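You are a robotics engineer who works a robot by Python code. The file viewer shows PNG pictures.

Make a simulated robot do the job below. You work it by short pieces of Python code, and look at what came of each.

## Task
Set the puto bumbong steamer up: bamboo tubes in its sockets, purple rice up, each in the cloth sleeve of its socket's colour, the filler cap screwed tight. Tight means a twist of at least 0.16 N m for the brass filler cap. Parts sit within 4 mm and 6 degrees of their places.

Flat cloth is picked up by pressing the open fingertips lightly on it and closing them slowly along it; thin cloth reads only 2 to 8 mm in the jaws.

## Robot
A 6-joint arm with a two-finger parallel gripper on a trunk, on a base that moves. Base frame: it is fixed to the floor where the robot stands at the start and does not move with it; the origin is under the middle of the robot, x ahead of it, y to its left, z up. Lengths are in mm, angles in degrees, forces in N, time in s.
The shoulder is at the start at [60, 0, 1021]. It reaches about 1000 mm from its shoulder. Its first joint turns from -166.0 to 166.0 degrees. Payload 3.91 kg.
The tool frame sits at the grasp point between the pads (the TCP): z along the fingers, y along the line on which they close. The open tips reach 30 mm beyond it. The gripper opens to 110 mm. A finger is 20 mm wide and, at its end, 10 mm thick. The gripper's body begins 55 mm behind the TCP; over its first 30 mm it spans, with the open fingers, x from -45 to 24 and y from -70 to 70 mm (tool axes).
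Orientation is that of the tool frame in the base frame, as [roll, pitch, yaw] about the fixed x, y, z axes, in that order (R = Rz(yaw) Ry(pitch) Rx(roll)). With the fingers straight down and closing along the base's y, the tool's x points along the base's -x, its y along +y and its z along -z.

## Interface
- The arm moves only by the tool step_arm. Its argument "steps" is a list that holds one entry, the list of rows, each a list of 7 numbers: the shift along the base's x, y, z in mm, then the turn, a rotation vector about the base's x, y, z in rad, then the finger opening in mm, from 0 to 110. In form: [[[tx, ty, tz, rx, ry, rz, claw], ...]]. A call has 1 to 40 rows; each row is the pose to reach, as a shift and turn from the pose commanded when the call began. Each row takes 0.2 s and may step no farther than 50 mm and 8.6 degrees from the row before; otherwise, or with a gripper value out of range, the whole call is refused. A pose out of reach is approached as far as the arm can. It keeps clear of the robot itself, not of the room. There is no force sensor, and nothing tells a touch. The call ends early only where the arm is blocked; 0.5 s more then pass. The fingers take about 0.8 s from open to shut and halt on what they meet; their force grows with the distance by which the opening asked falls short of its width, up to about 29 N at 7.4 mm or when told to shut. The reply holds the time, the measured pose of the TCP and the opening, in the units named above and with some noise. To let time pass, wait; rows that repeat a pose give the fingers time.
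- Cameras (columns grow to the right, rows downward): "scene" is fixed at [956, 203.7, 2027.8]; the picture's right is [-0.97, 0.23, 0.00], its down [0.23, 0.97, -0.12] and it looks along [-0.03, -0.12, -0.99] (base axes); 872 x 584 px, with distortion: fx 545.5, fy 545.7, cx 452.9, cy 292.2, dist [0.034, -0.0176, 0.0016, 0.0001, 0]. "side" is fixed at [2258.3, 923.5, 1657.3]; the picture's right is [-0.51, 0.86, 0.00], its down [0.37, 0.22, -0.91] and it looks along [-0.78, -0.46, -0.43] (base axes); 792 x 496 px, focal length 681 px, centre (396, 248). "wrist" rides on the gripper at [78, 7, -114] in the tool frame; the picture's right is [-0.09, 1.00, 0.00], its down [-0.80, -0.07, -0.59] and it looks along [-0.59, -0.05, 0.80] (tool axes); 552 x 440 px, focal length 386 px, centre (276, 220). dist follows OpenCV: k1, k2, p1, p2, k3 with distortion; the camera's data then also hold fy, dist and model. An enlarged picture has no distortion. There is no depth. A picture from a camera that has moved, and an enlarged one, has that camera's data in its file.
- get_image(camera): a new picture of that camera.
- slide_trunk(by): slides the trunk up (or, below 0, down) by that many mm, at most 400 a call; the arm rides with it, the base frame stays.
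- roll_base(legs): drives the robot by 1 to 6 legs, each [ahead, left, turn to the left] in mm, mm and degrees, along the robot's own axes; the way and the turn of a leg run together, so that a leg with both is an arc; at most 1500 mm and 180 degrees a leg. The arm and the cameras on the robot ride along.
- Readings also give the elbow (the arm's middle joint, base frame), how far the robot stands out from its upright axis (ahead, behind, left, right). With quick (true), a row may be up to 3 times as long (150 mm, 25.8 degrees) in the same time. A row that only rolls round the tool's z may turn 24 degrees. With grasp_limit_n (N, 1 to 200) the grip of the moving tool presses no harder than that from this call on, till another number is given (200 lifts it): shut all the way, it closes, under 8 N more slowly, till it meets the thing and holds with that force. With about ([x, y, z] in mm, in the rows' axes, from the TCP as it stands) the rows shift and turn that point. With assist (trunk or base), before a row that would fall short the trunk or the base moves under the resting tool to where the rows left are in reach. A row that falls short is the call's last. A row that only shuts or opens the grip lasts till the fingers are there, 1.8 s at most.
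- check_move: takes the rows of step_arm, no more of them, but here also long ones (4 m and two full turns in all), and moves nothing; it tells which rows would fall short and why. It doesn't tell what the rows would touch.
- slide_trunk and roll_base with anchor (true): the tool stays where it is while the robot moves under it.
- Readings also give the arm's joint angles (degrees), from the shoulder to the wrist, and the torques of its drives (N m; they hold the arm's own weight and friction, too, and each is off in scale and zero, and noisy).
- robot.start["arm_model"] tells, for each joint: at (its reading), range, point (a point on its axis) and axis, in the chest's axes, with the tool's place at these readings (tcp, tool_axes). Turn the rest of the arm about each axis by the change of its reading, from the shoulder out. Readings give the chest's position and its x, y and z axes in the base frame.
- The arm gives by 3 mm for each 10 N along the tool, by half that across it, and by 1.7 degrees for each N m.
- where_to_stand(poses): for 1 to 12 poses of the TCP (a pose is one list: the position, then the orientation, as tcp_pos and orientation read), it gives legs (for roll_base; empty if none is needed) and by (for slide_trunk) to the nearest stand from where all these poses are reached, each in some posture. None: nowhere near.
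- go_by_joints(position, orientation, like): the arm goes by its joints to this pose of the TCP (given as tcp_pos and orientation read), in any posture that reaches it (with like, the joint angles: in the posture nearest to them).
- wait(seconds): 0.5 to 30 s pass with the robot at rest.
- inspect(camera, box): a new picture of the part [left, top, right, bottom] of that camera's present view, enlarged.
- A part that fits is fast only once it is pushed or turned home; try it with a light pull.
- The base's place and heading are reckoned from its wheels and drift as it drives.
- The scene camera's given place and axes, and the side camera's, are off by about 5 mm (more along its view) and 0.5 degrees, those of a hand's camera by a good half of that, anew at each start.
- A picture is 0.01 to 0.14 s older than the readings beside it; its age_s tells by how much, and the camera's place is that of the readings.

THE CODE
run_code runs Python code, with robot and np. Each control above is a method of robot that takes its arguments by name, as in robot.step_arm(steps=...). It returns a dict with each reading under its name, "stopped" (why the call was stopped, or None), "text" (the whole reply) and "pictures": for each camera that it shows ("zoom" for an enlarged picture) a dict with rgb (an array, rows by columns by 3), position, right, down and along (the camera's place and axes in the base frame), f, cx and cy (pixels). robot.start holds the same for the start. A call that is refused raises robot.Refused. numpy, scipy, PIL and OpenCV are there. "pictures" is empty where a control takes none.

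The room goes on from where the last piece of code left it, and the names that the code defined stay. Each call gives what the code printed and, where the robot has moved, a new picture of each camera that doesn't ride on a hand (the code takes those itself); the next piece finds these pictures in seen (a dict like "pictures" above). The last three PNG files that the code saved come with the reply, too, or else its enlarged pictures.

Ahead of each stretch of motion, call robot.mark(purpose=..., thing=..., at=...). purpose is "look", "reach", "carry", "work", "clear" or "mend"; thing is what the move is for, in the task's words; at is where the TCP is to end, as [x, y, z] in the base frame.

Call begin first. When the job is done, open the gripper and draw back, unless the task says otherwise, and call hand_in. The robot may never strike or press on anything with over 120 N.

Request:
begin()

```text
The code runs in /workdir/runs/start0.
t: 0.0
tcp_pos: [253.7, 404.2, 1077.2]
orientation: [-179.9, -0.1, -180.0]
grip_width: 110.0
joint angles: [-72.7, 22.0, 0.0, 85.6, 0.0, 72.4, 72.7]
joint torques: [0.73, -16.54, 0.42, -8.37, -0.75, 0.06, 0.08]
elbow: [95.0, 111.7, 1437.1]
trunk travel left (down, up): [-436.0, 104.0]
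robot x, y, heading: [0.6, -0.7, -0.0]
stands out: [299.0, 280.0, 475.0, 280.0]
chest position: [-0.1, 1.5, 1020.2]
chest axes: [[1.0, 0.0, 0.0], [0.0, 1.0, -0.0012], [0.0, 0.0012, 1.0]]
at 0 s; pictures: scene, side
```

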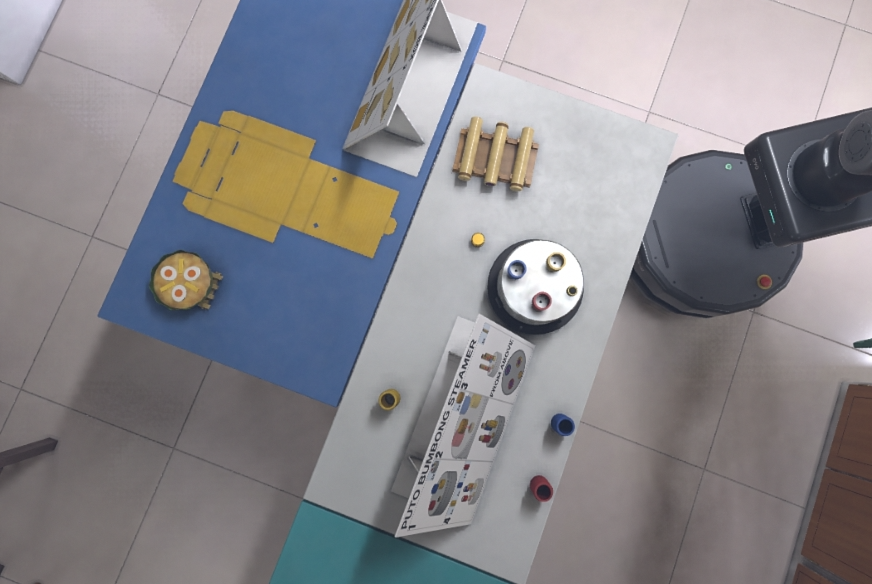

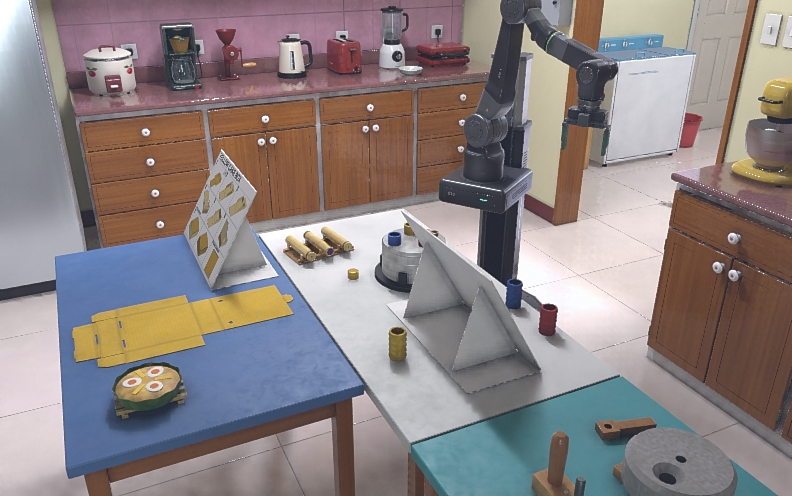

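```python
from PIL import Image
import json
print({k:(v if k!='pictures' else list(v)) for k,v in robot.start.items()})
def save(p,name):
    Image.fromarray(np.asarray(p['rgb']).astype('uint8')).save(name)
def zoom(cam,box,name):
    r=robot.inspect(camera=cam,box=box); p=r['pictures']['zoom']; save(p,name); return p
z1=zoom('scene',[385,305,545,545],'a.png')
z2=zoom('scene',[440,105,560,205],'b.png')
z3=zoom('scene',[460,220,600,340],'c.png')
print({k:v for k,v in z1.items() if k!='rgb'}, z1['rgb'].shape)
```

```text
{'stopped': None, 'text': 't: 0.0\ntcp_pos: [253.7, 404.2, 1077.2]\norientation: [-179.9, -0.1, -180.0]\ngrip_width: 110.0\njoint angles: [-72.7, 22.0, 0.0, 85.6, 0.0, 72.4, 72.7]\njoint torques: [0.73, -16.54, 0.42, -8.37, -0.75, 0.06, 0.08]\nelbow: [95.0, 111.7, 1437.1]\ntrunk travel left (down, up): [-436.0, 104.0]\nrobot x, y, heading: [0.6, -0.7, -0.0]\nstands out: [299.0, 280.0, 475.0, 280.0]\nchest position: [-0.1, 1.5, 1020.2]\nchest axes: [[1.0, 0.0, 0.0], [0.0, 1.0, -0.0012], [0.0, 0.0012, 1.0]]', 't': 0.0, 'tcp_pos': [253.7, 404.2, 1077.2], 'orientation': [-179.9, -0.1, -180.0], 'grip_width': 110.0, 'joint angles': [-72.7, 22.0, 0.0, 85.6, 0.0, 72.4, 72.7], 'joint torques': [0.73, -16.54, 0.42, -8.37, -0.75, 0.06, 0.08], 'elbow': [95.0, 111.7, 1437.1], 'trunk travel left (down, up)': [-436.0, 104.0], 'robot x, y, heading': [0.6, -0.7, -0.0], 'stands out': [299.0, 280.0, 475.0, 280.0], 'chest position': [-0.1, 1.5, 1020.2], 'chest axes': [[1.0, 0.0, 0.0], [0.0, 1.0, -0.0012], [0.0, 0.0012, 1.0]], 'pictures': ['scene', 'wrist', 'side'], 'arm_model': {'at': [-72.72, 22.02, 0.0, 85.55, 0.0, 72.42, 72.71], 'range': [[-164.0, 164.0], [-84.0, 118.0], [0.0, 0.0], [2.0, 152.0], [-164.0, 164.0], [-115.0, 115.0], [-172.0, 172.0]], 'point': [[60.0, -1.0, -179.9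], [60.0, -1.3, 0.1], [74.4, 44.8, 119.8], [94.2, 107.9, 417.6], [122.3, 198.4, 335.3], [253.8, 402.0, 261.7], [253.8, 402.1, 191.7]], 'axis': [[0.0, 0.0012, -1.0], [-0.9548, 0.2971, 0.0004], [0.0, 0.0, 0.0], [-0.9548, 0.2971, 0.0004], [0.2832, 0.9107, -0.3007], [-0.9548, 0.2971, 0.0004], [0.0, 0.0015, -1.0]], 'slides': [False, False, False, False, False, False, False], 'tcp': [253.8, 402.3, 56.7], 'tool_axes': [[-1.0, -0.0002, 0.0], [-0.0002, 1.0, 0.0015], [0.0, 0.0015, -1.0]]}}
{'position': array([ 956. ,  203.7, 2027.8]), 'right': array([-0.9728,  0.2317,  0.    ]), 'down': array([ 0.2301,  0.9658, -0.1197]), 'along': array([-0.0277, -0.1165, -0.9928]), 'f': 1338.2, 'cx': 406.4, 'cy': -31.4, 'age_s': 0.113} (583, 872, 3)
at 0 s; pictures: a.png, b.png, c.png
```

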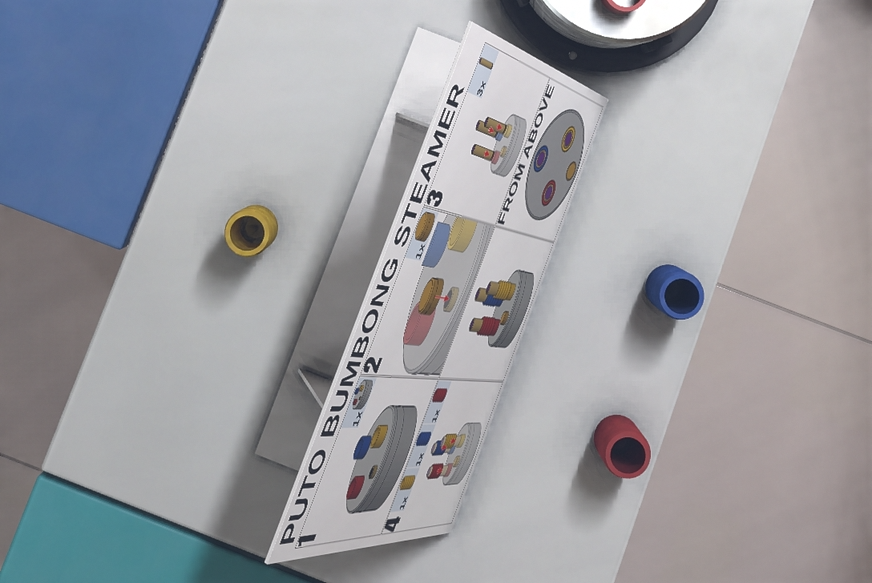

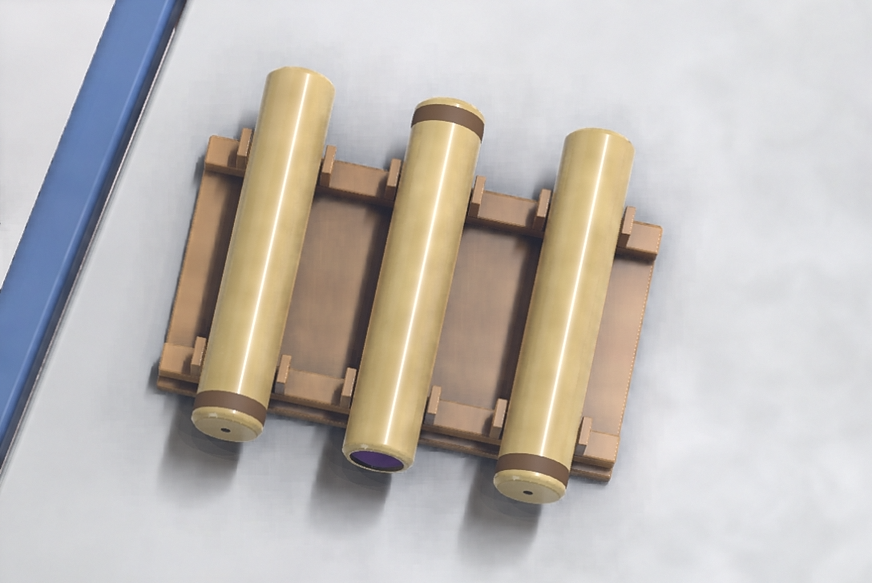

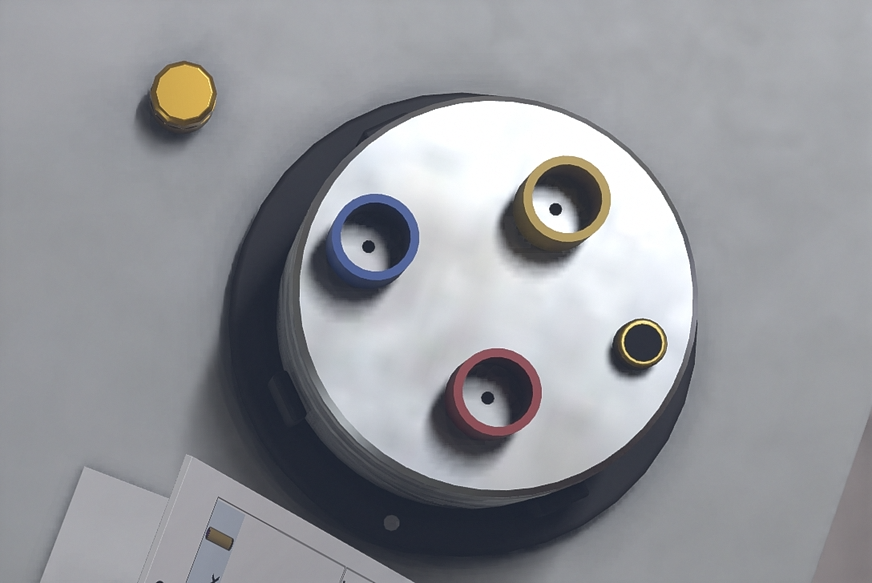

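```python
z4=zoom('scene',[430,310,540,430],'a0.png')
z5=zoom('scene',[390,420,510,540],'a1.png')
import cv2
def rect(p,pts,W,H,name):
    M=cv2.getPerspectiveTransform(np.float32(pts),np.float32([[0,0],[W,0],[W,H],[0,H]]))
    Image.fromarray(cv2.warpPerspective(np.asarray(p['rgb']),M,(W,H),flags=cv2.INTER_CUBIC)).save(name)
rect(z1,[[266,562],[472,22],[608,100],[450,533]],1400,900,'a2.png')
```

```text
at 0 s; pictures: a0.png, a1.png, a2.png
```

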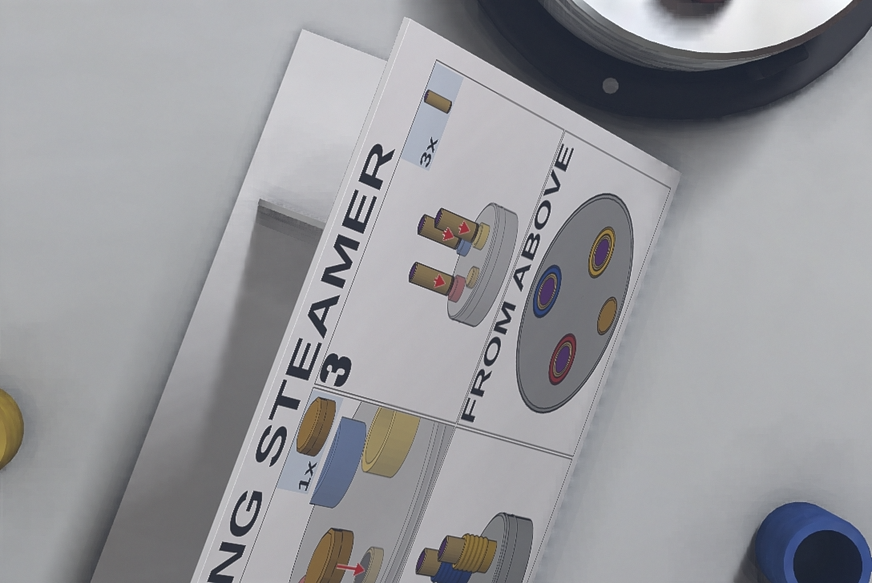

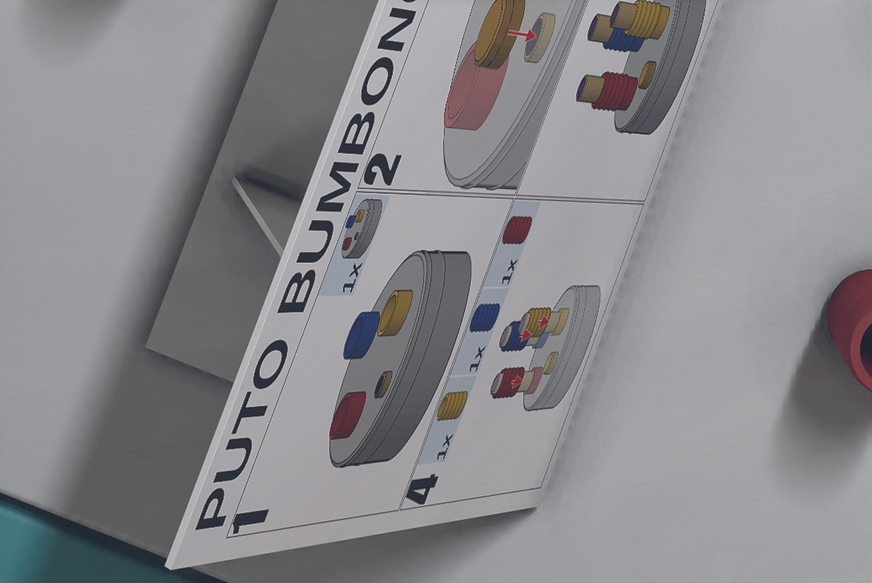

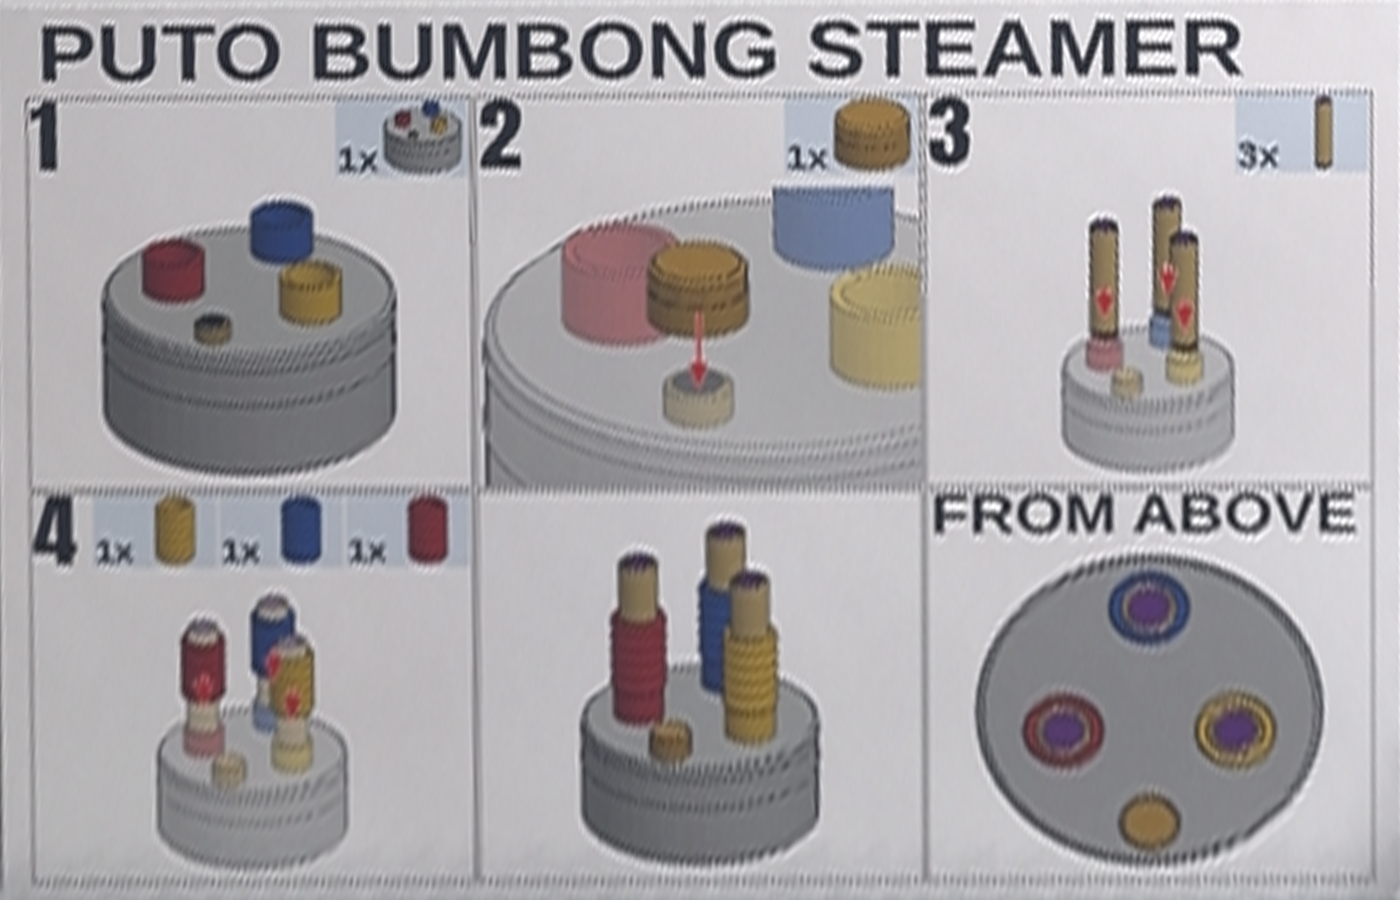

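```python
s1=zoom('side',[335,205,455,300],'s1.png')
s2=zoom('side',[270,215,380,290],'s2.png')
s3=zoom('side',[370,265,570,375],'s3.png')
```

```text
at 0 s; pictures: s1.png, s2.png, s3.png
```

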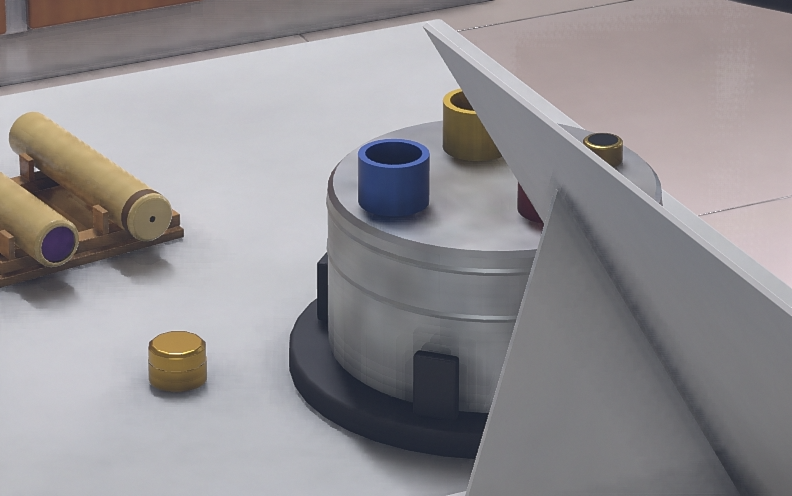

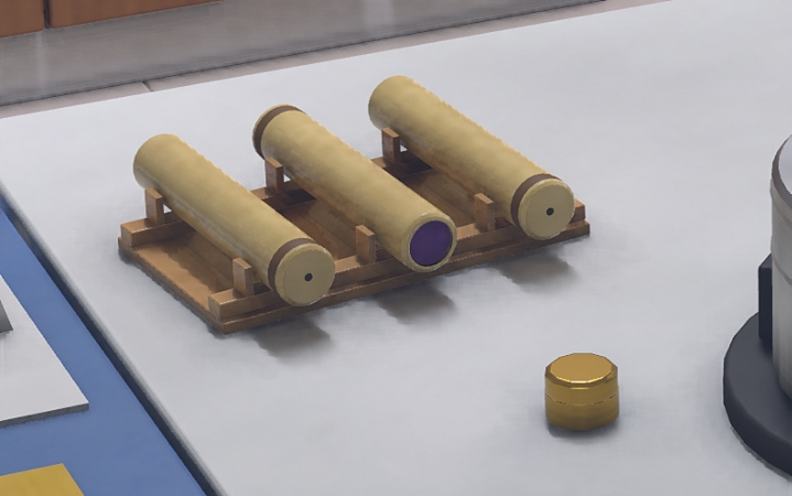

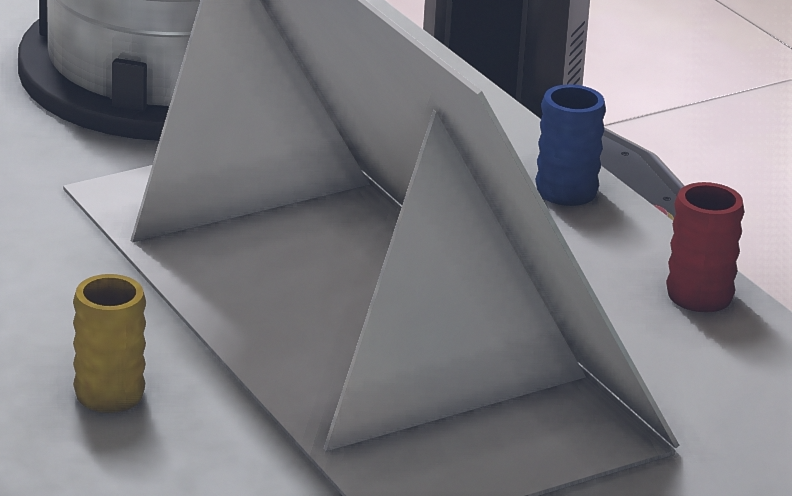

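```python
from scipy.spatial.transform import Rotation as Rot
from scipy.optimize import least_squares
def ray(p,u,v):
    d=np.array(p['along'])+np.array(p['right'])*(u-p['cx'])/p['f']+np.array(p['down'])*(v-p['cy'])/p['f']
    return np.array(p['position'],float), d/np.linalg.norm(d)
def proj(p,X):
    d=np.asarray(X,float)-np.array(p['position'])
    z=d@np.array(p['along'])
    return np.stack([p['cx']+p['f']*(d@np.array(p['right']))/z, p['cy']+p['f']*(d@np.array(p['down']))/z],-1)
def tri(*obs):
    A=np.zeros((3,3));b=np.zeros(3);rs=[]
    for p,u,v in obs:
        o,d=ray(p,u,v);M=np.eye(3)-np.outer(d,d);A+=M;b+=M@o;rs.append((o,M))
    X=np.linalg.solve(A,b)
    return X.round(1),[round(float(np.linalg.norm(M@(X-o))),1) for o,M in rs]
def onz(p,u,v,z):
    o,d=ray(p,u,v);return (o+d*(z-o[2])/d[2]).round(1)
print('blue sock',tri((z3,373,237),(s1,394,153)))
print('filler',tri((z3,642,343),(s1,603,141)))
print('cap top',tri((z3,184,93),(s1,178,345)),tri((z3,184,93),(s2,582,369)))
print('t1 bottom',tri((z2,225,430),(s2,308,277)))
print('t2 top',tri((z2,377,460),(s2,431,243)))
print('t3 bottom',tri((z2,528,492),(s2,550,211)))
print('yellow sl',tri((z1,248,233),(s3,109,291)))
print('blue sl',tri((z1,681,297),(s3,574,98)))
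print('red sl',tri((z1,627,457),(s3,711,197)))
print('board top corners',tri((z1,472,22),(s1,432,22)),tri((z1,266,562),(s3,481,94)))
print('board bottom corner',tri((z1,450,533),(s3,678,445)))
print('board base corner',tri((z1,418,28),(s3,64,187)))
S=robot.start['pictures']['scene'];SD=robot.start['pictures']['side'];W0=robot.start['pictures']['wrist']
print({k:v for k,v in S.items() if k!='rgb'});print({k:v for k,v in W0.items() if k!='rgb'})
save(W0,'w.png')
```

```text
blue sock (array([782.2,  52.5, 893.1]), [0.9, 0.9])
filler (array([676.7, 122.6, 875.6]), [1.3, 1.3])
cap top (array([835.4, -52.2, 775.6]), [1.1, 1.1]) (array([835.6, -52.2, 776.6]), [1.3, 1.3])
t1 bottom (array([ 834.3, -198.8,  783.7]), [1.1, 1.1])
t2 top (array([ 777.7, -172.5,  783.5]), [1.0, 1.0])
t3 bottom (array([ 721.9, -145.7,  783.3]), [1.1, 1.1])
yellow sl (array([1114.1,  257.3,  826.3]), [2.1, 2.1])
blue sl (array([755.9, 399.8, 826.1]), [1.6, 1.6])
red sl (array([836.1, 519.9, 827. ]), [1.5, 1.5])
board top corners (array([ 889.4,  136.3, 1021.8]), [0.3, 0.3]) (array([1126.4,  479.8, 1020. ]), [0.9, 0.9])
board bottom corner (array([1002.4,  564.3,  761.7]), [1.6, 1.6])
board base corner (array([923.9, 111.1, 757.9]), [1.8, 1.8])
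{'position': array([ 956. ,  203.7, 2027.8]), 'right': array([-0.9728,  0.2317,  0.    ]), 'down': array([ 0.2301,  0.9658, -0.1197]), 'along': array([-0.0277, -0.1165, -0.9928]), 'f': 545.5, 'cx': 452.9, 'cy': 292.2, 'fy': 545.7, 'dist': array([ 0.034 , -0.0176,  0.0016,  0.0001,  0.    ]), 'model': 'radial', 'age_s': 0.113}
{'position': array([ 175.4,  412.1, 1189.4]), 'right': array([ 8.670e-02,  9.962e-01, -8.000e-04]), 'down': array([ 0.8015, -0.0693,  0.5939]), 'along': array([ 0.5917, -0.0522, -0.8045]), 'f': 385.5, 'cx': 276.0, 'cy': 220.0, 'age_s': 0.119}
at 0 s; pictures: w.png
```

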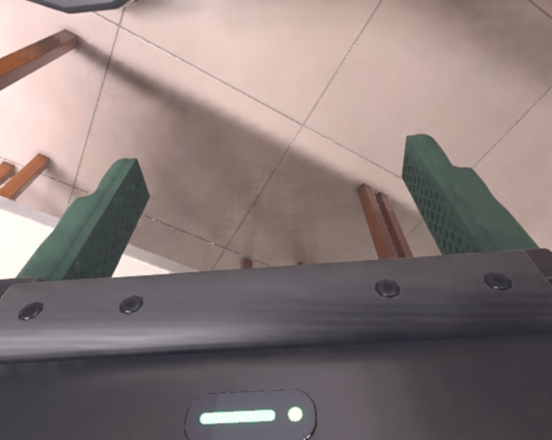

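```python
def und(u,v):
    K=np.array([[S['f'],0,S['cx']],[0,S['fy'],S['cy']],[0,0,1]])
    q=cv2.undistortPoints(np.float64([[[u,v]]]),K,np.array(S['dist']))[0,0]
    return S['cx']+S['f']*q[0],S['cy']+S['f']*q[1]
for n,uv in dict(c1=(677,133),c2=(476,64),c3=(303,500),c4=(527,582),blue1=(486,25),blue2=(337,405),blue3=(98,317)).items():
    print(n,onz(S,*und(*uv),753))
print(tri((S,*und(303,500)),(SD,411,443)), tri((S,*und(527,582)),(SD,619,376)), tri((S,*und(476,64)),(SD,258,233)))
print('chest',tri((S,*und(745,143)),(SD,441,180)),tri((S,*und(772,241)),(SD,506,192)))
zoom('scene',[600,80,872,330],'a.png');zoom('side',[400,0,660,330],'b.png');zoom('side',[250,330,560,496],'c.png')
```

```text
c1 [ 302.  -198.5  753. ]
c2 [ 733.5 -484.8  753. ]
c3 [1354.5  430.8  753. ]
c4 [910.6 713.2 753. ]
blue1 [ 685.2 -578.2  753. ]
blue2 [1238.7  245.4  753. ]
blue3 [1733.2  -80.9  753. ]
(array([1354.3,  428.2,  756.9]), [2.2, 2.2]) (array([910.7, 715.8, 743.2]), [1.3, 1.3]) (array([ 736.3, -486.9,  756.9]), [4.5, 4.5])
chest (array([ 207.1, -104.9,  847.1]), [6.8, 6.8]) (array([208.1, 131.1, 844.4]), [16.9, 16.9])
at 0 s; pictures: a.png, b.png, c.png
```

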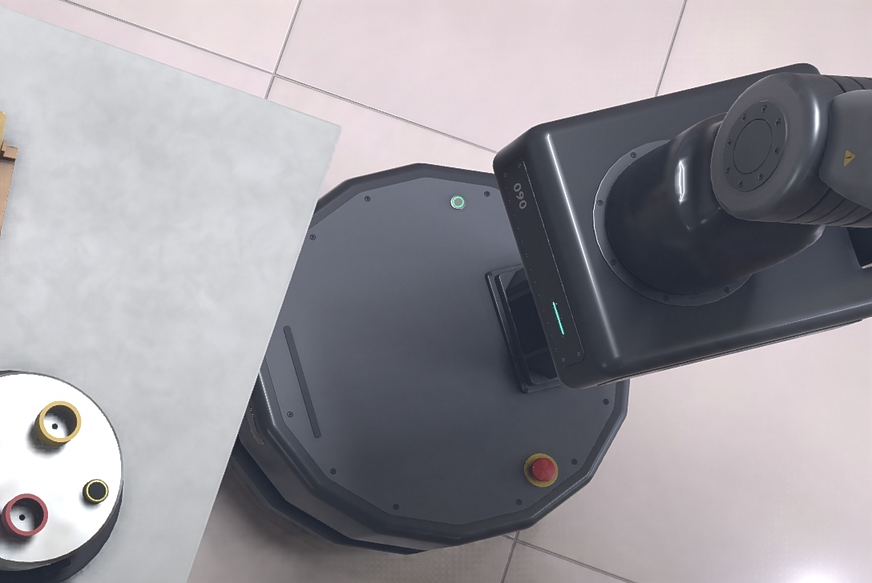

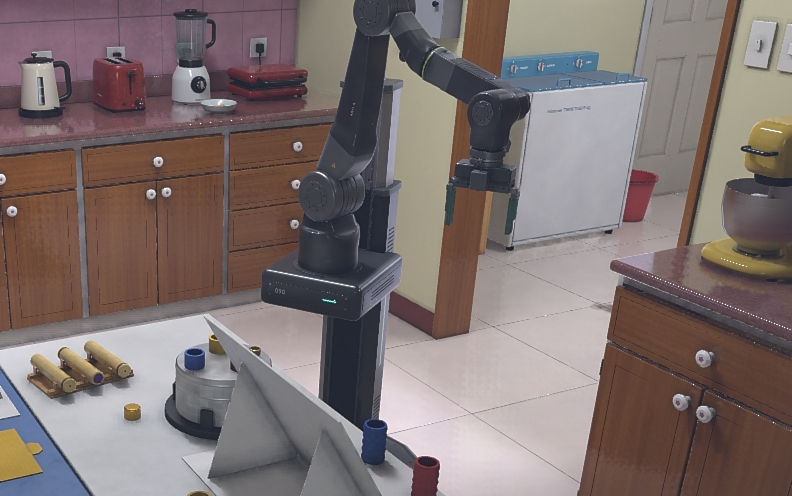

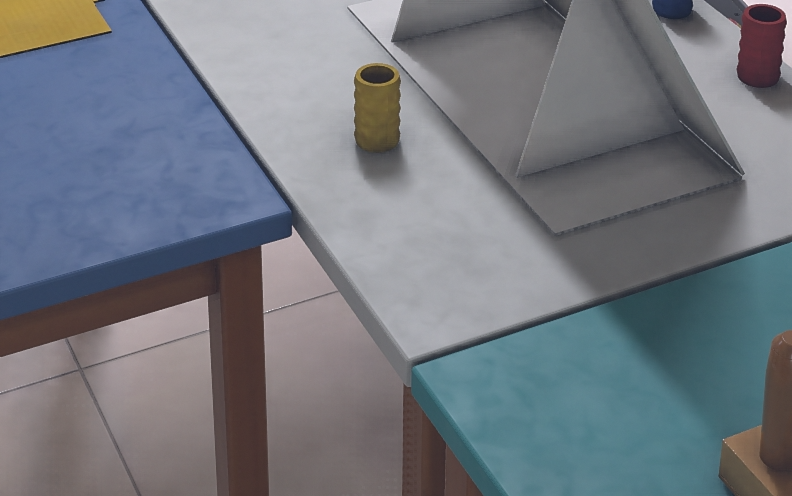

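```python
from scipy.ndimage import map_coordinates, gaussian_filter
from PIL import ImageDraw
def basis(n):
    n=np.array(n,float);n/=np.linalg.norm(n)
    a=np.cross(n,[0,0,1.]) if abs(n[2])<0.9 else np.cross([0,1.,0],n)
    a/=np.linalg.norm(a);return a,np.cross(n,a)
def circ(c,r,n=(0,0,1),t=None):
    if t is None:t=np.linspace(0,2*np.pi,72,endpoint=False)
    a,b=basis(n);return np.array(c,float)+r*(np.outer(np.cos(t),a)+np.outer(np.sin(t),b))
def edges(p,P,Pn,w=4,sig=0.8,minmag=3):
    # P image points, Pn unit normals; returns subpixel edge points
    im=p.get('_g')
    if im is None: im=p['_g']=gaussian_filter(np.asarray(p['rgb']).astype(float),(sig,sig,0))
    s=np.arange(-w-1,w+1.01,0.25)
    Q=P[:,None,:]+s[None,:,None]*Pn[:,None,:]
    V=np.stack([map_coordinates(im[...,k],[Q[...,1]-PO,Q[...,0]-PO],order=1,mode='nearest') for k in range(3)],-1)
    G=np.linalg.norm(V[:,8:]-V[:,:-8],axis=-1)/2; ss=s[4:-4]
    i=G.argmax(1);ok=(i>0)&(i<len(ss)-1)&(G.max(1)>minmag)
    off=[]
    for g,k in zip(G,i):
        lo=max(0,k-4);hi=min(len(g),k+5);ww=np.clip(g[lo:hi]-0.7*g[k],0,None)+1e-9;off.append((ww*ss[lo:hi]).sum()/ww.sum())
    off=np.array(off)
    H,Wd=im.shape[:2];ok&=(P[:,0]>w+2)&(P[:,0]<Wd-w-2)&(P[:,1]>w+2)&(P[:,1]<H-w-2)
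    return P+off[:,None]*Pn,ok
PO=0.5
def cedge(p,c,r,n=(0,0,1),t=None,w=4,**k):
    if t is None:t=np.linspace(0,2*np.pi,72,endpoint=False)
    P=proj(p,circ(c,r,n,t));T=proj(p,circ(c,r,n,t+1e-3))-P;T/=np.linalg.norm(T,axis=1)[:,None]
    N=np.c_[T[:,1],-T[:,0]]
    E,ok=edges(p,P,N,w,**k);return t[ok],E[ok],N[ok]
def fitz(p,c,r,t=None,ws=(5,3,2),fixr=False,n=(0,0,1)):
    # circle in a plane through c with normal n
    c=np.array(c,float);a,b=basis(n)
    for w in ws:
        tt,E,N=cedge(p,c,r,n,t,w)
        f=lambda x:((proj(p,circ(c+x[0]*a+x[1]*b,r+(0 if fixr else x[2]),n,tt))-E)*N).sum(1)
        s=least_squares(f,[0,0,0],loss='cauchy',f_scale=0.4);c=c+s.x[0]*a+s.x[1]*b;r+=(0 if fixr else s.x[2])
    return c.round(2),round(r,2),round(float(np.median(abs(s.fun))),2),len(tt)
def overlay(p,curves,name,sc=1,box=None):
    im=Image.fromarray(np.asarray(p['rgb']).astype('uint8'));ox=oy=0
    if box is not None: im=im.crop(box);ox,oy=box[:2]
    im=im.resize((im.width*sc,im.height*sc),Image.BICUBIC);d=ImageDraw.Draw(im)
    for C in curves:
        for u,v in np.atleast_2d(proj(p,C)):
            u=(u-ox)*sc;v=(v-oy)*sc;d.rectangle([u-0.6,v-0.6,u+0.6,v+0.6],fill=(0,255,0))
    im.save(name)
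cur=[]
for n,uv,z,rs in [('blue',(373,237),893,(18,22.5)),('yel',(567,199),893,(18,22.5)),('red',(498,392),893,(18,22.5)),('fill',(642,343),875.6,(9.5,12.5)),('cap',(184,93),776,(15,17.5))]:
    for r in rs:
        o=fitz(z3,onz(z3,*uv,z),r,ws=(3,2,2));print(n,o);cur.append(circ(o[0],o[1]))
o=fitz(z3,onz(z3,497,294,863),98);print('top',o);cur.append(circ(o[0],o[1]))
overlay(z3,cur,'a.png',2,(130,40,720,520))
zy=zoom('scene',[330,360,450,440],'b.png');zb=zoom('scene',[480,405,620,505],'c.png')
print(z3['f'],zy['f'],zb['f'])
```

```text
blue (array([780.57,  53.64, 893.  ]), np.float64(18.92), 0.07, 70)
blue (array([782.54,  53.92, 893.  ]), np.float64(20.88), 0.27, 31)
yel (array([695.64,  56.59, 893.  ]), np.float64(18.94), 0.07, 69)
yel (array([698.83,  58.46, 893.  ]), np.float64(19.9), 0.79, 29)
red (array([746.08, 131.17, 893.  ]), np.float64(18.91), 0.09, 71)
red (array([747.54, 132.  , 893.  ]), np.float64(20.43), 0.56, 49)
fill (array([676.27, 123.72, 875.6 ]), np.float64(8.79), 0.31, 58)
fill (array([678.34, 125.46, 875.6 ]), np.float64(11.39), 0.31, 40)
cap (array([836.12, -51.42, 776.  ]), np.float64(14.79), 0.48, 60)
cap (array([835.13, -50.94, 776.  ]), np.float64(15.66), 0.28, 64)
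top (array([729.41,  86.29, 863.  ]), np.float64(96.86), 0.35, 16)
2654.2 3975.0 3207.2
at 0 s; pictures: a.png, b.png, c.png
```

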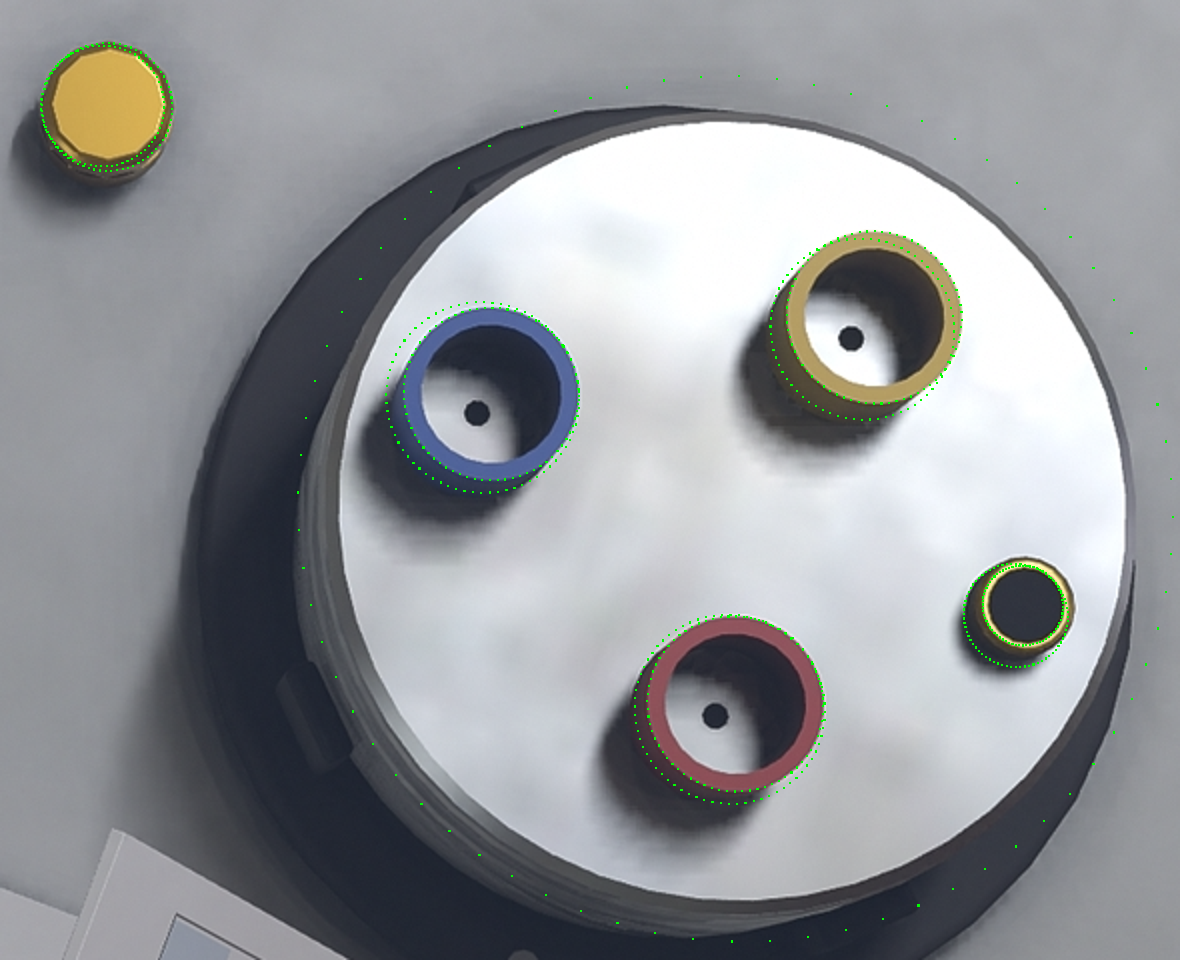

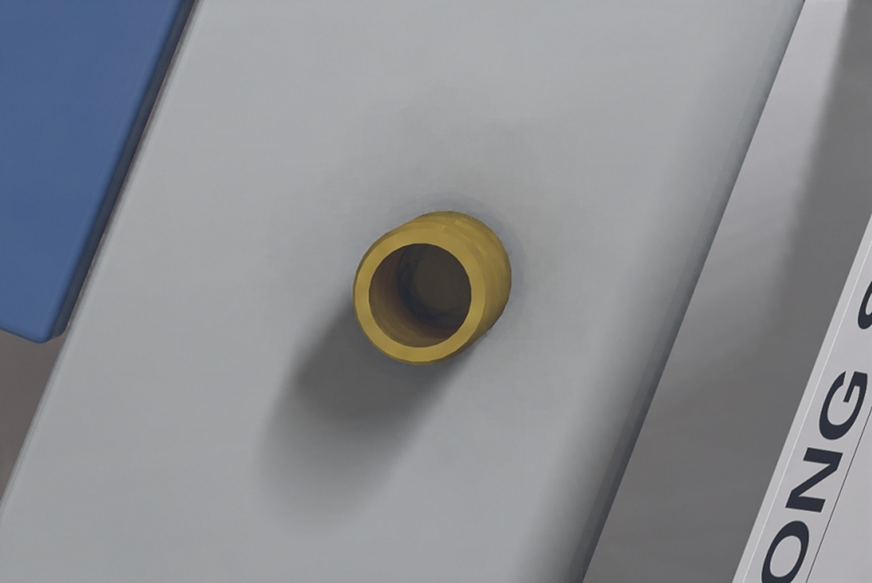

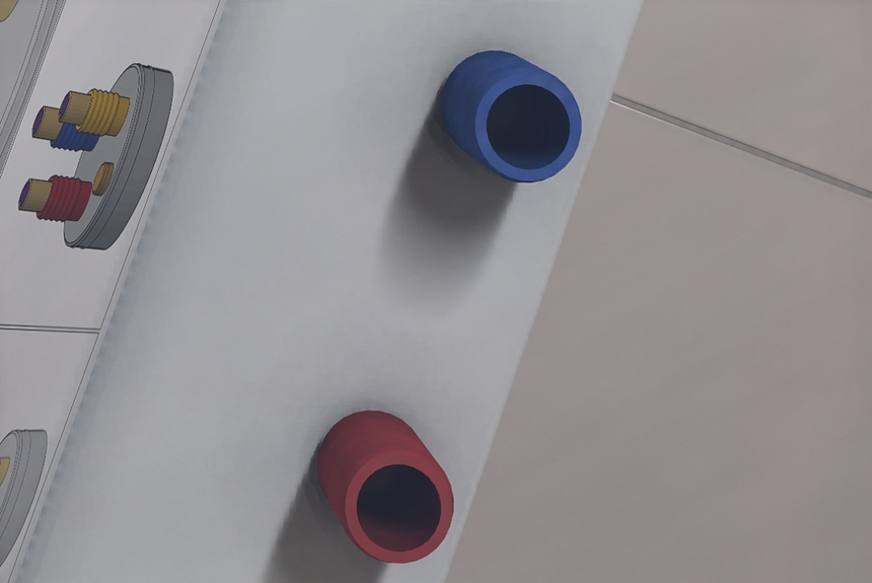

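```python
for n,c in [('blue',(780.57,53.64,893)),('yel',(695.64,56.59,893)),('red',(746.08,131.17,893))]:
    print(n,fitz(z3,c,15.2,ws=(3,2,2)))
print('hole z',[ (z,onz(z3,130+477/2,40+413/2,z)) for z in (860,863,866,869)])
cur=[]
for n,p,uv in [('ysl',zy,(420,295)),('bsl',zb,(527,127)),('rsl',zb,(399,507))]:
    for r in (15.6,19.8):
        print(n,fitz(p,onz(p,*uv,826),r,ws=(3,2,2)))
# tubes
def cyl_lines(p,c,ax,r,ss):
    ax=np.array(ax,float);ax/=np.linalg.norm(ax);o=np.array(p['position'])
    v=o-c;v-=ax*(v@ax);D=np.linalg.norm(v);v/=D;w=np.cross(ax,v);ca=r/D;sa=np.sqrt(1-ca*ca)
    return [c+np.outer(ss,ax)+r*(ca*v+sg*sa*w) for sg in (1,-1)]
def cyl_edges(p,c,ax,r,ss,w):
    out=[]
    for L in cyl_lines(p,c,ax,r,ss):
        P=proj(p,L);T=P[-1]-P[0];T/=np.linalg.norm(T);N=np.tile([T[1],-T[0]],(len(P),1))
        E,ok=edges(p,P,N,w);out.append((E,N,ok))
    return out
def cyl_res(p,c,ax,r,ss,ed):
    return np.concatenate([((proj(p,L)-E)*N).sum(1)[ok] for L,(E,N,ok) in zip(cyl_lines(p,c,ax,r,ss),ed)])
TUB={}
for n,c in dict(t1=(833.7,-197.8,783.5),t2=(777.3,-171.6,783.5),t3=(721.4,-144.8,783.5)).items():
    c=np.array(c);ang=np.radians(244.7);r=14;ss=np.linspace(8,130,50)
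    for w in (6,3,2):
        ax=np.array([np.cos(ang),np.sin(ang),0]);lat=np.cross([0,0,1],ax);ed=cyl_edges(z2,c,ax,r,ss,w)
        s=least_squares(lambda x:cyl_res(z2,c+x[0]*lat,[np.cos(ang+x[1]),np.sin(ang+x[1]),0],r+x[2],ss,ed),[0,0,0],loss='cauchy',f_scale=.4)
        c=c+s.x[0]*lat;ang+=s.x[1];r+=s.x[2]
    print(n,c.round(1),np.degrees(ang).round(2),round(r,2),np.median(abs(s.fun)).round(2));TUB[n]=(c,ang,r)
    ax=np.array([np.cos(ang),np.sin(ang),0])
    cur+=[circ(c,r,ax),circ(c+140*ax,r,ax)]+cyl_lines(z2,c,ax,r,ss)
overlay(z2,cur,'a.png',2,(150,50,680,520));overlay(s2,cur,'b.png',2,(100,50,620,350))
print('cabinet',onz(S,*und(833,400),0),onz(S,*und(785,584),0))
```

```text
blue (array([780.55,  53.64, 893.  ]), np.float64(15.09), 0.07, 72)
yel (array([695.62,  56.59, 893.  ]), np.float64(15.07), 0.06, 72)
red (array([746.07, 131.18, 893.  ]), np.float64(15.08), 0.07, 72)
hole z [(860, array([779.6,  52.6, 860. ])), (863, array([780.1,  53. , 863. ])), (866, array([780.5,  53.4, 866. ])), (869, array([781. ,  53.8, 869. ]))]
ysl (array([1113.82,  259.26,  826.  ]), np.float64(15.26), 0.08, 72)
ysl (array([1113.82,  259.24,  826.  ]), np.float64(19.42), 0.12, 63)
bsl (array([754.22, 401.12, 826.  ]), np.float64(15.27), 0.05, 72)
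bsl (array([754.16, 401.07, 826.  ]), np.float64(19.48), 0.17, 59)
rsl (array([834.17, 520.62, 826.  ]), np.float64(15.25), 0.05, 72)
rsl (array([834.15, 520.57, 826.  ]), np.float64(19.39), 0.12, 54)
t1 [ 833.4 -197.7  783.5] 244.54 14.56 0.1
t2 [ 777.2 -171.6  783.5] 244.51 14.65 0.12
t3 [ 721.3 -144.7  783.5] 244.51 14.65 0.08
cabinet [-344.8  663.2    0. ] [  15.6 1220.8    0. ]
at 0 s; pictures: a.png, b.png
```

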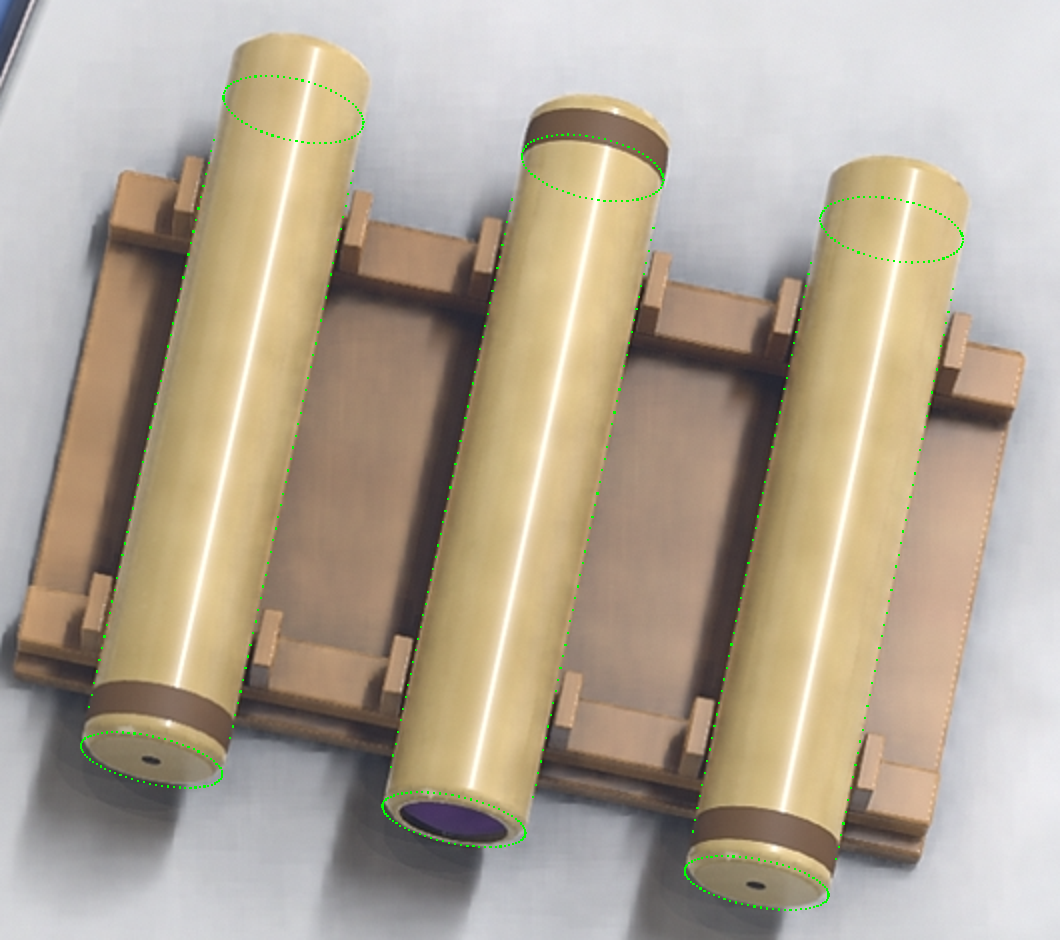

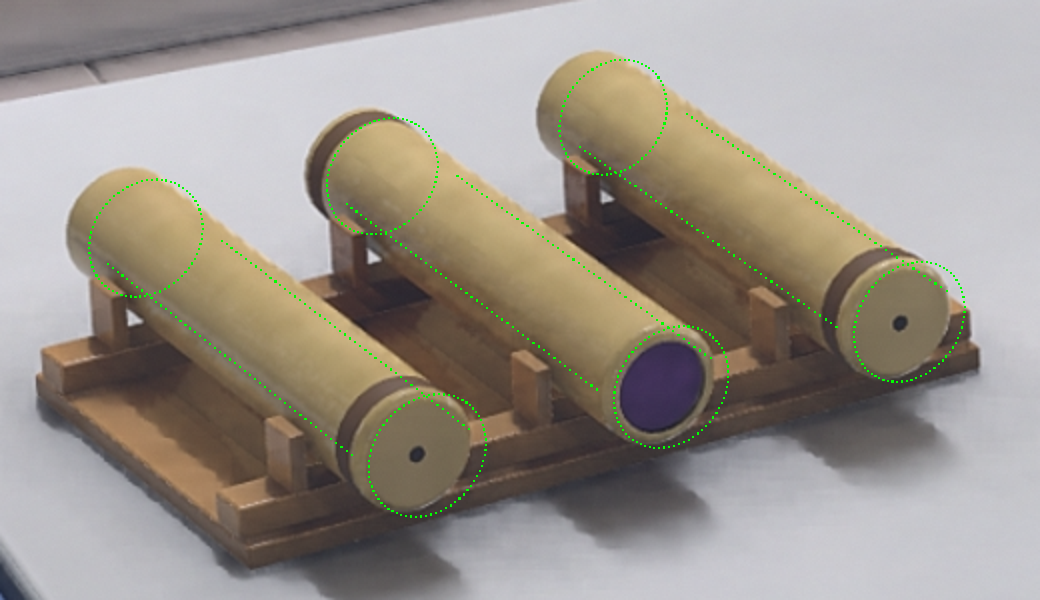

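```python
AM=robot.start['arm_model'];Q0=np.array(AM['at']);RNG=np.array(AM['range'])
AX=np.array(AM['axis'],float);PT=np.array(AM['point'],float)
T0=np.eye(4);T0[:3,:3]=Rot.from_matrix(np.array(AM['tool_axes']).T).as_matrix();T0[:3,3]=AM['tcp']
JI=[0,1,3,4,5,6]
def Rz(d):return Rot.from_euler('z',d,degrees=True).as_matrix()
def mkT(R,p):
    T=np.eye(4);T[:3,:3]=R;T[:3,3]=p;return T
def fk(q,C=np.eye(4),all=False):
    T=C.copy();Ts=[]
    for j in JI:
        a=AX[j]/np.linalg.norm(AX[j]);R=cv2.Rodrigues(a*np.radians(q[j]-Q0[j]))[0]
        T=T@mkT(R,PT[j]-R@PT[j]);Ts.append(T)
    return (T@T0,Ts) if all else T@T0
def ik(T,C,q0,it=60):
    q=np.array(q0,float)
    for _ in range(it):
        F,Ts=fk(q,C,True)
        e=np.r_[T[:3,3]-F[:3,3],200*cv2.Rodrigues(T[:3,:3]@F[:3,:3].T)[0].ravel()]
        if np.linalg.norm(e)<0.05:break
        J=np.zeros((6,6))
        for k,j in enumerate(JI):
            a=Ts[k][:3,:3]@AX[j];p=Ts[k][:3,:3]@PT[j]+Ts[k][:3,3];J[:3,k]=np.cross(a,F[:3,3]-p);J[3:,k]=200*a
        dq=J.T@np.linalg.solve(J@J.T+25*np.eye(6),e);dq*=min(1,0.35/abs(dq).max());q[JI]+=np.degrees(dq)
    return q,np.linalg.norm(e)
TO=np.array([302,-198.5]);TA=np.array([np.cos(np.radians(56.3)),np.sin(np.radians(56.3))]);TN=np.array([TA[1],-TA[0]])
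def an2xy(a,n):return TO+a*TA+n*TN
def xy2an(p):d=np.asarray(p)[...,:2]-TO;return np.stack([d@TA,d@TN],-1)
def Rtool(camaz,tilt):
    # camera side (tool x) toward azimuth camaz; tilt>0: fingers lean toward the camera's side (camera on top)
    h=np.array([np.cos(np.radians(camaz)),np.sin(np.radians(camaz)),0]);t=np.radians(tilt);up=np.array([0,0,1.])
    z=-np.cos(t)*up+np.sin(t)*h;x=np.cos(t)*h+np.sin(t)*up
    return np.c_[x,np.cross(z,x),z]
def grip_at(X,R,zc):return mkT(R,np.array(X,float)-zc*R[:,2])
def armpts(q,C):
    F,Ts=fk(q,C,True);tr=lambda k,p:Ts[k][:3,:3]@p+Ts[k][:3,3]
    wf=PT[4]+AX[4]*((PT[5]-PT[4])@AX[4]);ef=wf-AX[4]*360
    return dict(sh=tr(0,PT[1]),el=tr(1,PT[3]),ef=tr(2,ef),wf=tr(2,wf),w=tr(4,PT[5]),tcp=F[:3,3])
bt0=np.array([889.4,136.3,1021.]);bt1=np.array([1126.4,479.8,1021.]);bb1=np.array([1002.4,564.3,760]);bb0=bb1+bt0-bt1
BP=np.array([bt0+u*(bt1-bt0)+v*(bb0-bt0) for u in np.linspace(0,1,43) for v in np.linspace(0,1,16)])
def segd(P,a,b):
    t=np.clip((P-a)@(b-a)/((b-a)@(b-a)),0,1);return np.linalg.norm(P-a-t[:,None]*(b-a),axis=1).min()
def boardgap(q,C):
    A=armpts(q,C);F=fk(q,C)
    return [round(segd(BP,A['ef'],A['wf'])),round(segd(BP,A['wf'],A['w'])),round(segd(BP,A['w'],A['tcp']))]
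SOCK=dict(blue=np.array([780.56,53.64,893]),yellow=np.array([695.63,56.59,893]),red=np.array([746.07,131.18,893]))
SLV=dict(yellow=np.array([1113.8,259.25,826]),blue=np.array([754.2,401.1,826]),red=np.array([834.2,520.6,826]))
FILL=np.array([675.9,123.2,875.6]);CAP=np.array([834.9,-51.5,776])
tax=np.array([np.cos(np.radians(244.5)),np.sin(np.radians(244.5)),0])
HD=-33.7
def keyposes():
    K=[]
    K.append(('cap',grip_at(CAP-[0,0,16],Rtool(HD-40,0),30),-150))
    K.append(('fill',grip_at(FILL,Rtool(HD-20,0),30),-160))
    K.append(('t2',grip_at(TUB['t2'][0]+60*tax,Rtool(64.5,-45),15),90))
    K.append(('pblue',grip_at(SOCK['blue']+[0,0,63],Rtool(HD+80,45),15),90))
    K.append(('t1',grip_at(TUB['t1'][0]+90*tax,Rtool(244.5,-45),15),-90))
    K.append(('t3',grip_at(TUB['t3'][0]+90*tax,Rtool(244.5,-45),15),-90))
    K.append(('pyel',grip_at(SOCK['yellow']+[0,0,63],Rtool(HD-45,45),15),-135))
    K.append(('pred',grip_at(SOCK['red']+[0,0,63],Rtool(HD-45,45),15),-135))
    K.append(('ysl v',grip_at(SLV['yellow']-[0,0,15],Rtool(HD+90,0),15),90))
    K.append(('ysl -a',grip_at(SLV['yellow']-[0,0,15],Rtool(HD+90,31),18),90))
    K.append(('ysl -a+n',grip_at(SLV['yellow']-[0,0,15],Rtool(HD+120,31),18),90))
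    K.append(('bsl',grip_at(SLV['blue']-[0,0,15],Rtool(HD+90,31),18),90))
    K.append(('rsl',grip_at(SLV['red']-[0,0,15],Rtool(HD+90,31),18),90))
    K.append(('hi yel',grip_at(SOCK['yellow']+[0,0,220],Rtool(HD+90,31),18),90))
    K.append(('hi red',grip_at(SOCK['red']+[0,0,220],Rtool(HD+30,31),18),140))
    return K
np.set_printoptions(suppress=True,linewidth=160)
for a,n,hz in [(500,-300,1120),(480,-230,1120),(420,-230,1120)]:
    C=mkT(Rz(HD),np.r_[an2xy(a,n),hz]);print('stand',a,n,C[:3,3])
    for nm,T,j7 in keyposes():
        d=np.linalg.inv(C)@T[:,3];q,e=ik(T,C,[-np.degrees(np.arctan2(d[1],d[0]-60)),45,0,80,0,55,j7])
        print('  ',nm,q[JI].round(0),round(e,1),boardgap(q,C))
print(robot.where_to_stand(poses=[[1113.8,259,826,180,0,180],[795,-279,800,180,0,180],[676,123,905,180,0,180]]))
```

```text
stand 500 -300 [ 329.83597708  383.9303893  1120.        ]
   cap [   2.   73.   64.   -0.   43. -141.] 0.0 [123, 138, 197]
   fill [  -6.   45.  111.   -0.   24. -153.] 0.0 [209, 209, 158]
   t2 [  9.  81.  67. -74.  45. 134.] 0.0 [190, 210, 244]
   pblue [16. 51. 81. 51. 65. 54.] 0.0 [284, 284, 141]
   t1 [  28.  116.  -36.   38.  123. -113.] 59.7 [323, 493, 432]
   t3 [  34.   96.   11.   33.  104. -133.] 0.0 [393, 540, 450]
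   pyel [  -0.   43.  128. -127.   39.  -10.] 0.0 [301, 250, 184]
   pred [ -20.   44.  125. -105.   41.  -14.] 0.0 [282, 242, 111]
   ysl v [-32.  84.  28.  -0.  68. 122.] 0.0 [44, 80, 115]
   ysl -a [-23.  80.  37.  35.  55.  94.] 0.0 [67, 112, 118]
   ysl -a+n [-22.  89.  17.  31.  81.  75.] 0.0 [59, 161, 172]
   bsl [-25.  60. 107.  93.  28.  25.] 0.0 [172, 172, 130]
   rsl [-45.  60.  94.  85.  21.  56.] 0.0 [200, 200, 132]
   hi yel [16. 29. 85. 30. 78. 64.] 0.0 [404, 404, 242]
   hi red [ -4.  13. 107.  24.  34. 138.] 0.0 [378, 378, 187]
stand 480 -230 [ 376.97587709  328.45219694 1120.        ]
   cap [  -0.   68.   79.   -0.   32. -139.] 0.0 [127, 137, 197]
   fill [ -12.   42.  123.   -0.   15. -148.] 0.0 [215, 215, 158]
   t2 [ 10.  76.  83. -87.  42. 150.] 0.0 [205, 217, 244]
   pblue [16. 46. 94. 54. 60. 47.] 0.0 [286, 286, 141]
   t1 [  30.  102.   -3.   36.  108. -125.] 0.0 [348, 551, 477]
   t3 [  36.   86.   37.   31.   92. -142.] 0.0 [412, 547, 450]
   pyel [  -4.   42.  138. -131.   45.    0.] 0.0 [303, 250, 184]
   pred [ -29.   43.  134. -103.   44.   -5.] 0.0 [282, 242, 111]
   ysl v [-36.  77.  45.  -0.  58. 126.] 0.0 [55, 76, 115]
   ysl -a [-26.  74.  52.  40.  46.  90.] 0.0 [85, 116, 118]
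   ysl -a+n [-26.  80.  38.  33.  69.  72.] 0.0 [94, 165, 172]
   bsl [-30.  62. 116. 116.  30.   4.] 0.0 [161, 161, 130]
   rsl [-52.  60.  99. 104.  19.  42.] 0.0 [187, 187, 132]
   hi yel [16. 20. 96. 31. 75. 62.] 0.0 [403, 403, 242]
   hi red [-10.   4. 117.  20.  31. 146.] 0.0 [379, 379, 187]
stand 420 -230 [ 343.68521144  278.53494961 1120.        ]
   cap [  -7.   68.   80.   -0.   32. -133.] 0.0 [128, 135, 197]
   fill [ -23.   43.  122.   -0.   15. -137.] 0.0 [225, 225, 158]
   t2 [  3.  76.  85. -81.  45. 152.] 0.0 [210, 218, 244]
   pblue [ 9. 45. 96. 59. 56. 49.] 0.0 [286, 286, 141]
   t1 [  25.   93.   16.   36.   98. -128.] 0.0 [385, 553, 477]
   t3 [  31.   82.   46.   33.   85. -143.] 0.0 [445, 547, 450]
   pyel [ -21.   42.  136. -112.   44.   -2.] 0.0 [302, 250, 184]
   pred [-42.  44. 128. -85.  45. -11.] 0.0 [282, 242, 111]
   ysl v [-40.  81.  35.  -0.  64. 130.] 0.0 [48, 73, 115]
   ysl -a [-31.  76.  47.  37.  47.  98.] 0.0 [76, 108, 118]
   ysl -a+n [-30.  83.  30.  33.  70.  78.] 0.0 [83, 158, 172]
   bsl [-40.  61. 110. 115.  26.  17.] 0.0 [167, 167, 130]
   rsl [-60.  61.  91.  87.  15.  66.] 0.0 [211, 211, 132]
   hi yel [ 8. 18. 99. 33. 71. 69.] 0.0 [404, 404, 242]
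   hi red [-24.   5. 119.   7.  25. 169.] 0.0 [384, 382, 187]
{'stopped': None, 'text': 'legs: [[450.0, 300.0, 0.0]]\nby: 100.0', 'legs': [[450.0, 300.0, 0.0]], 'by': 100.0, 'pictures': {}}
at 0 s; pictures: scene, side
```

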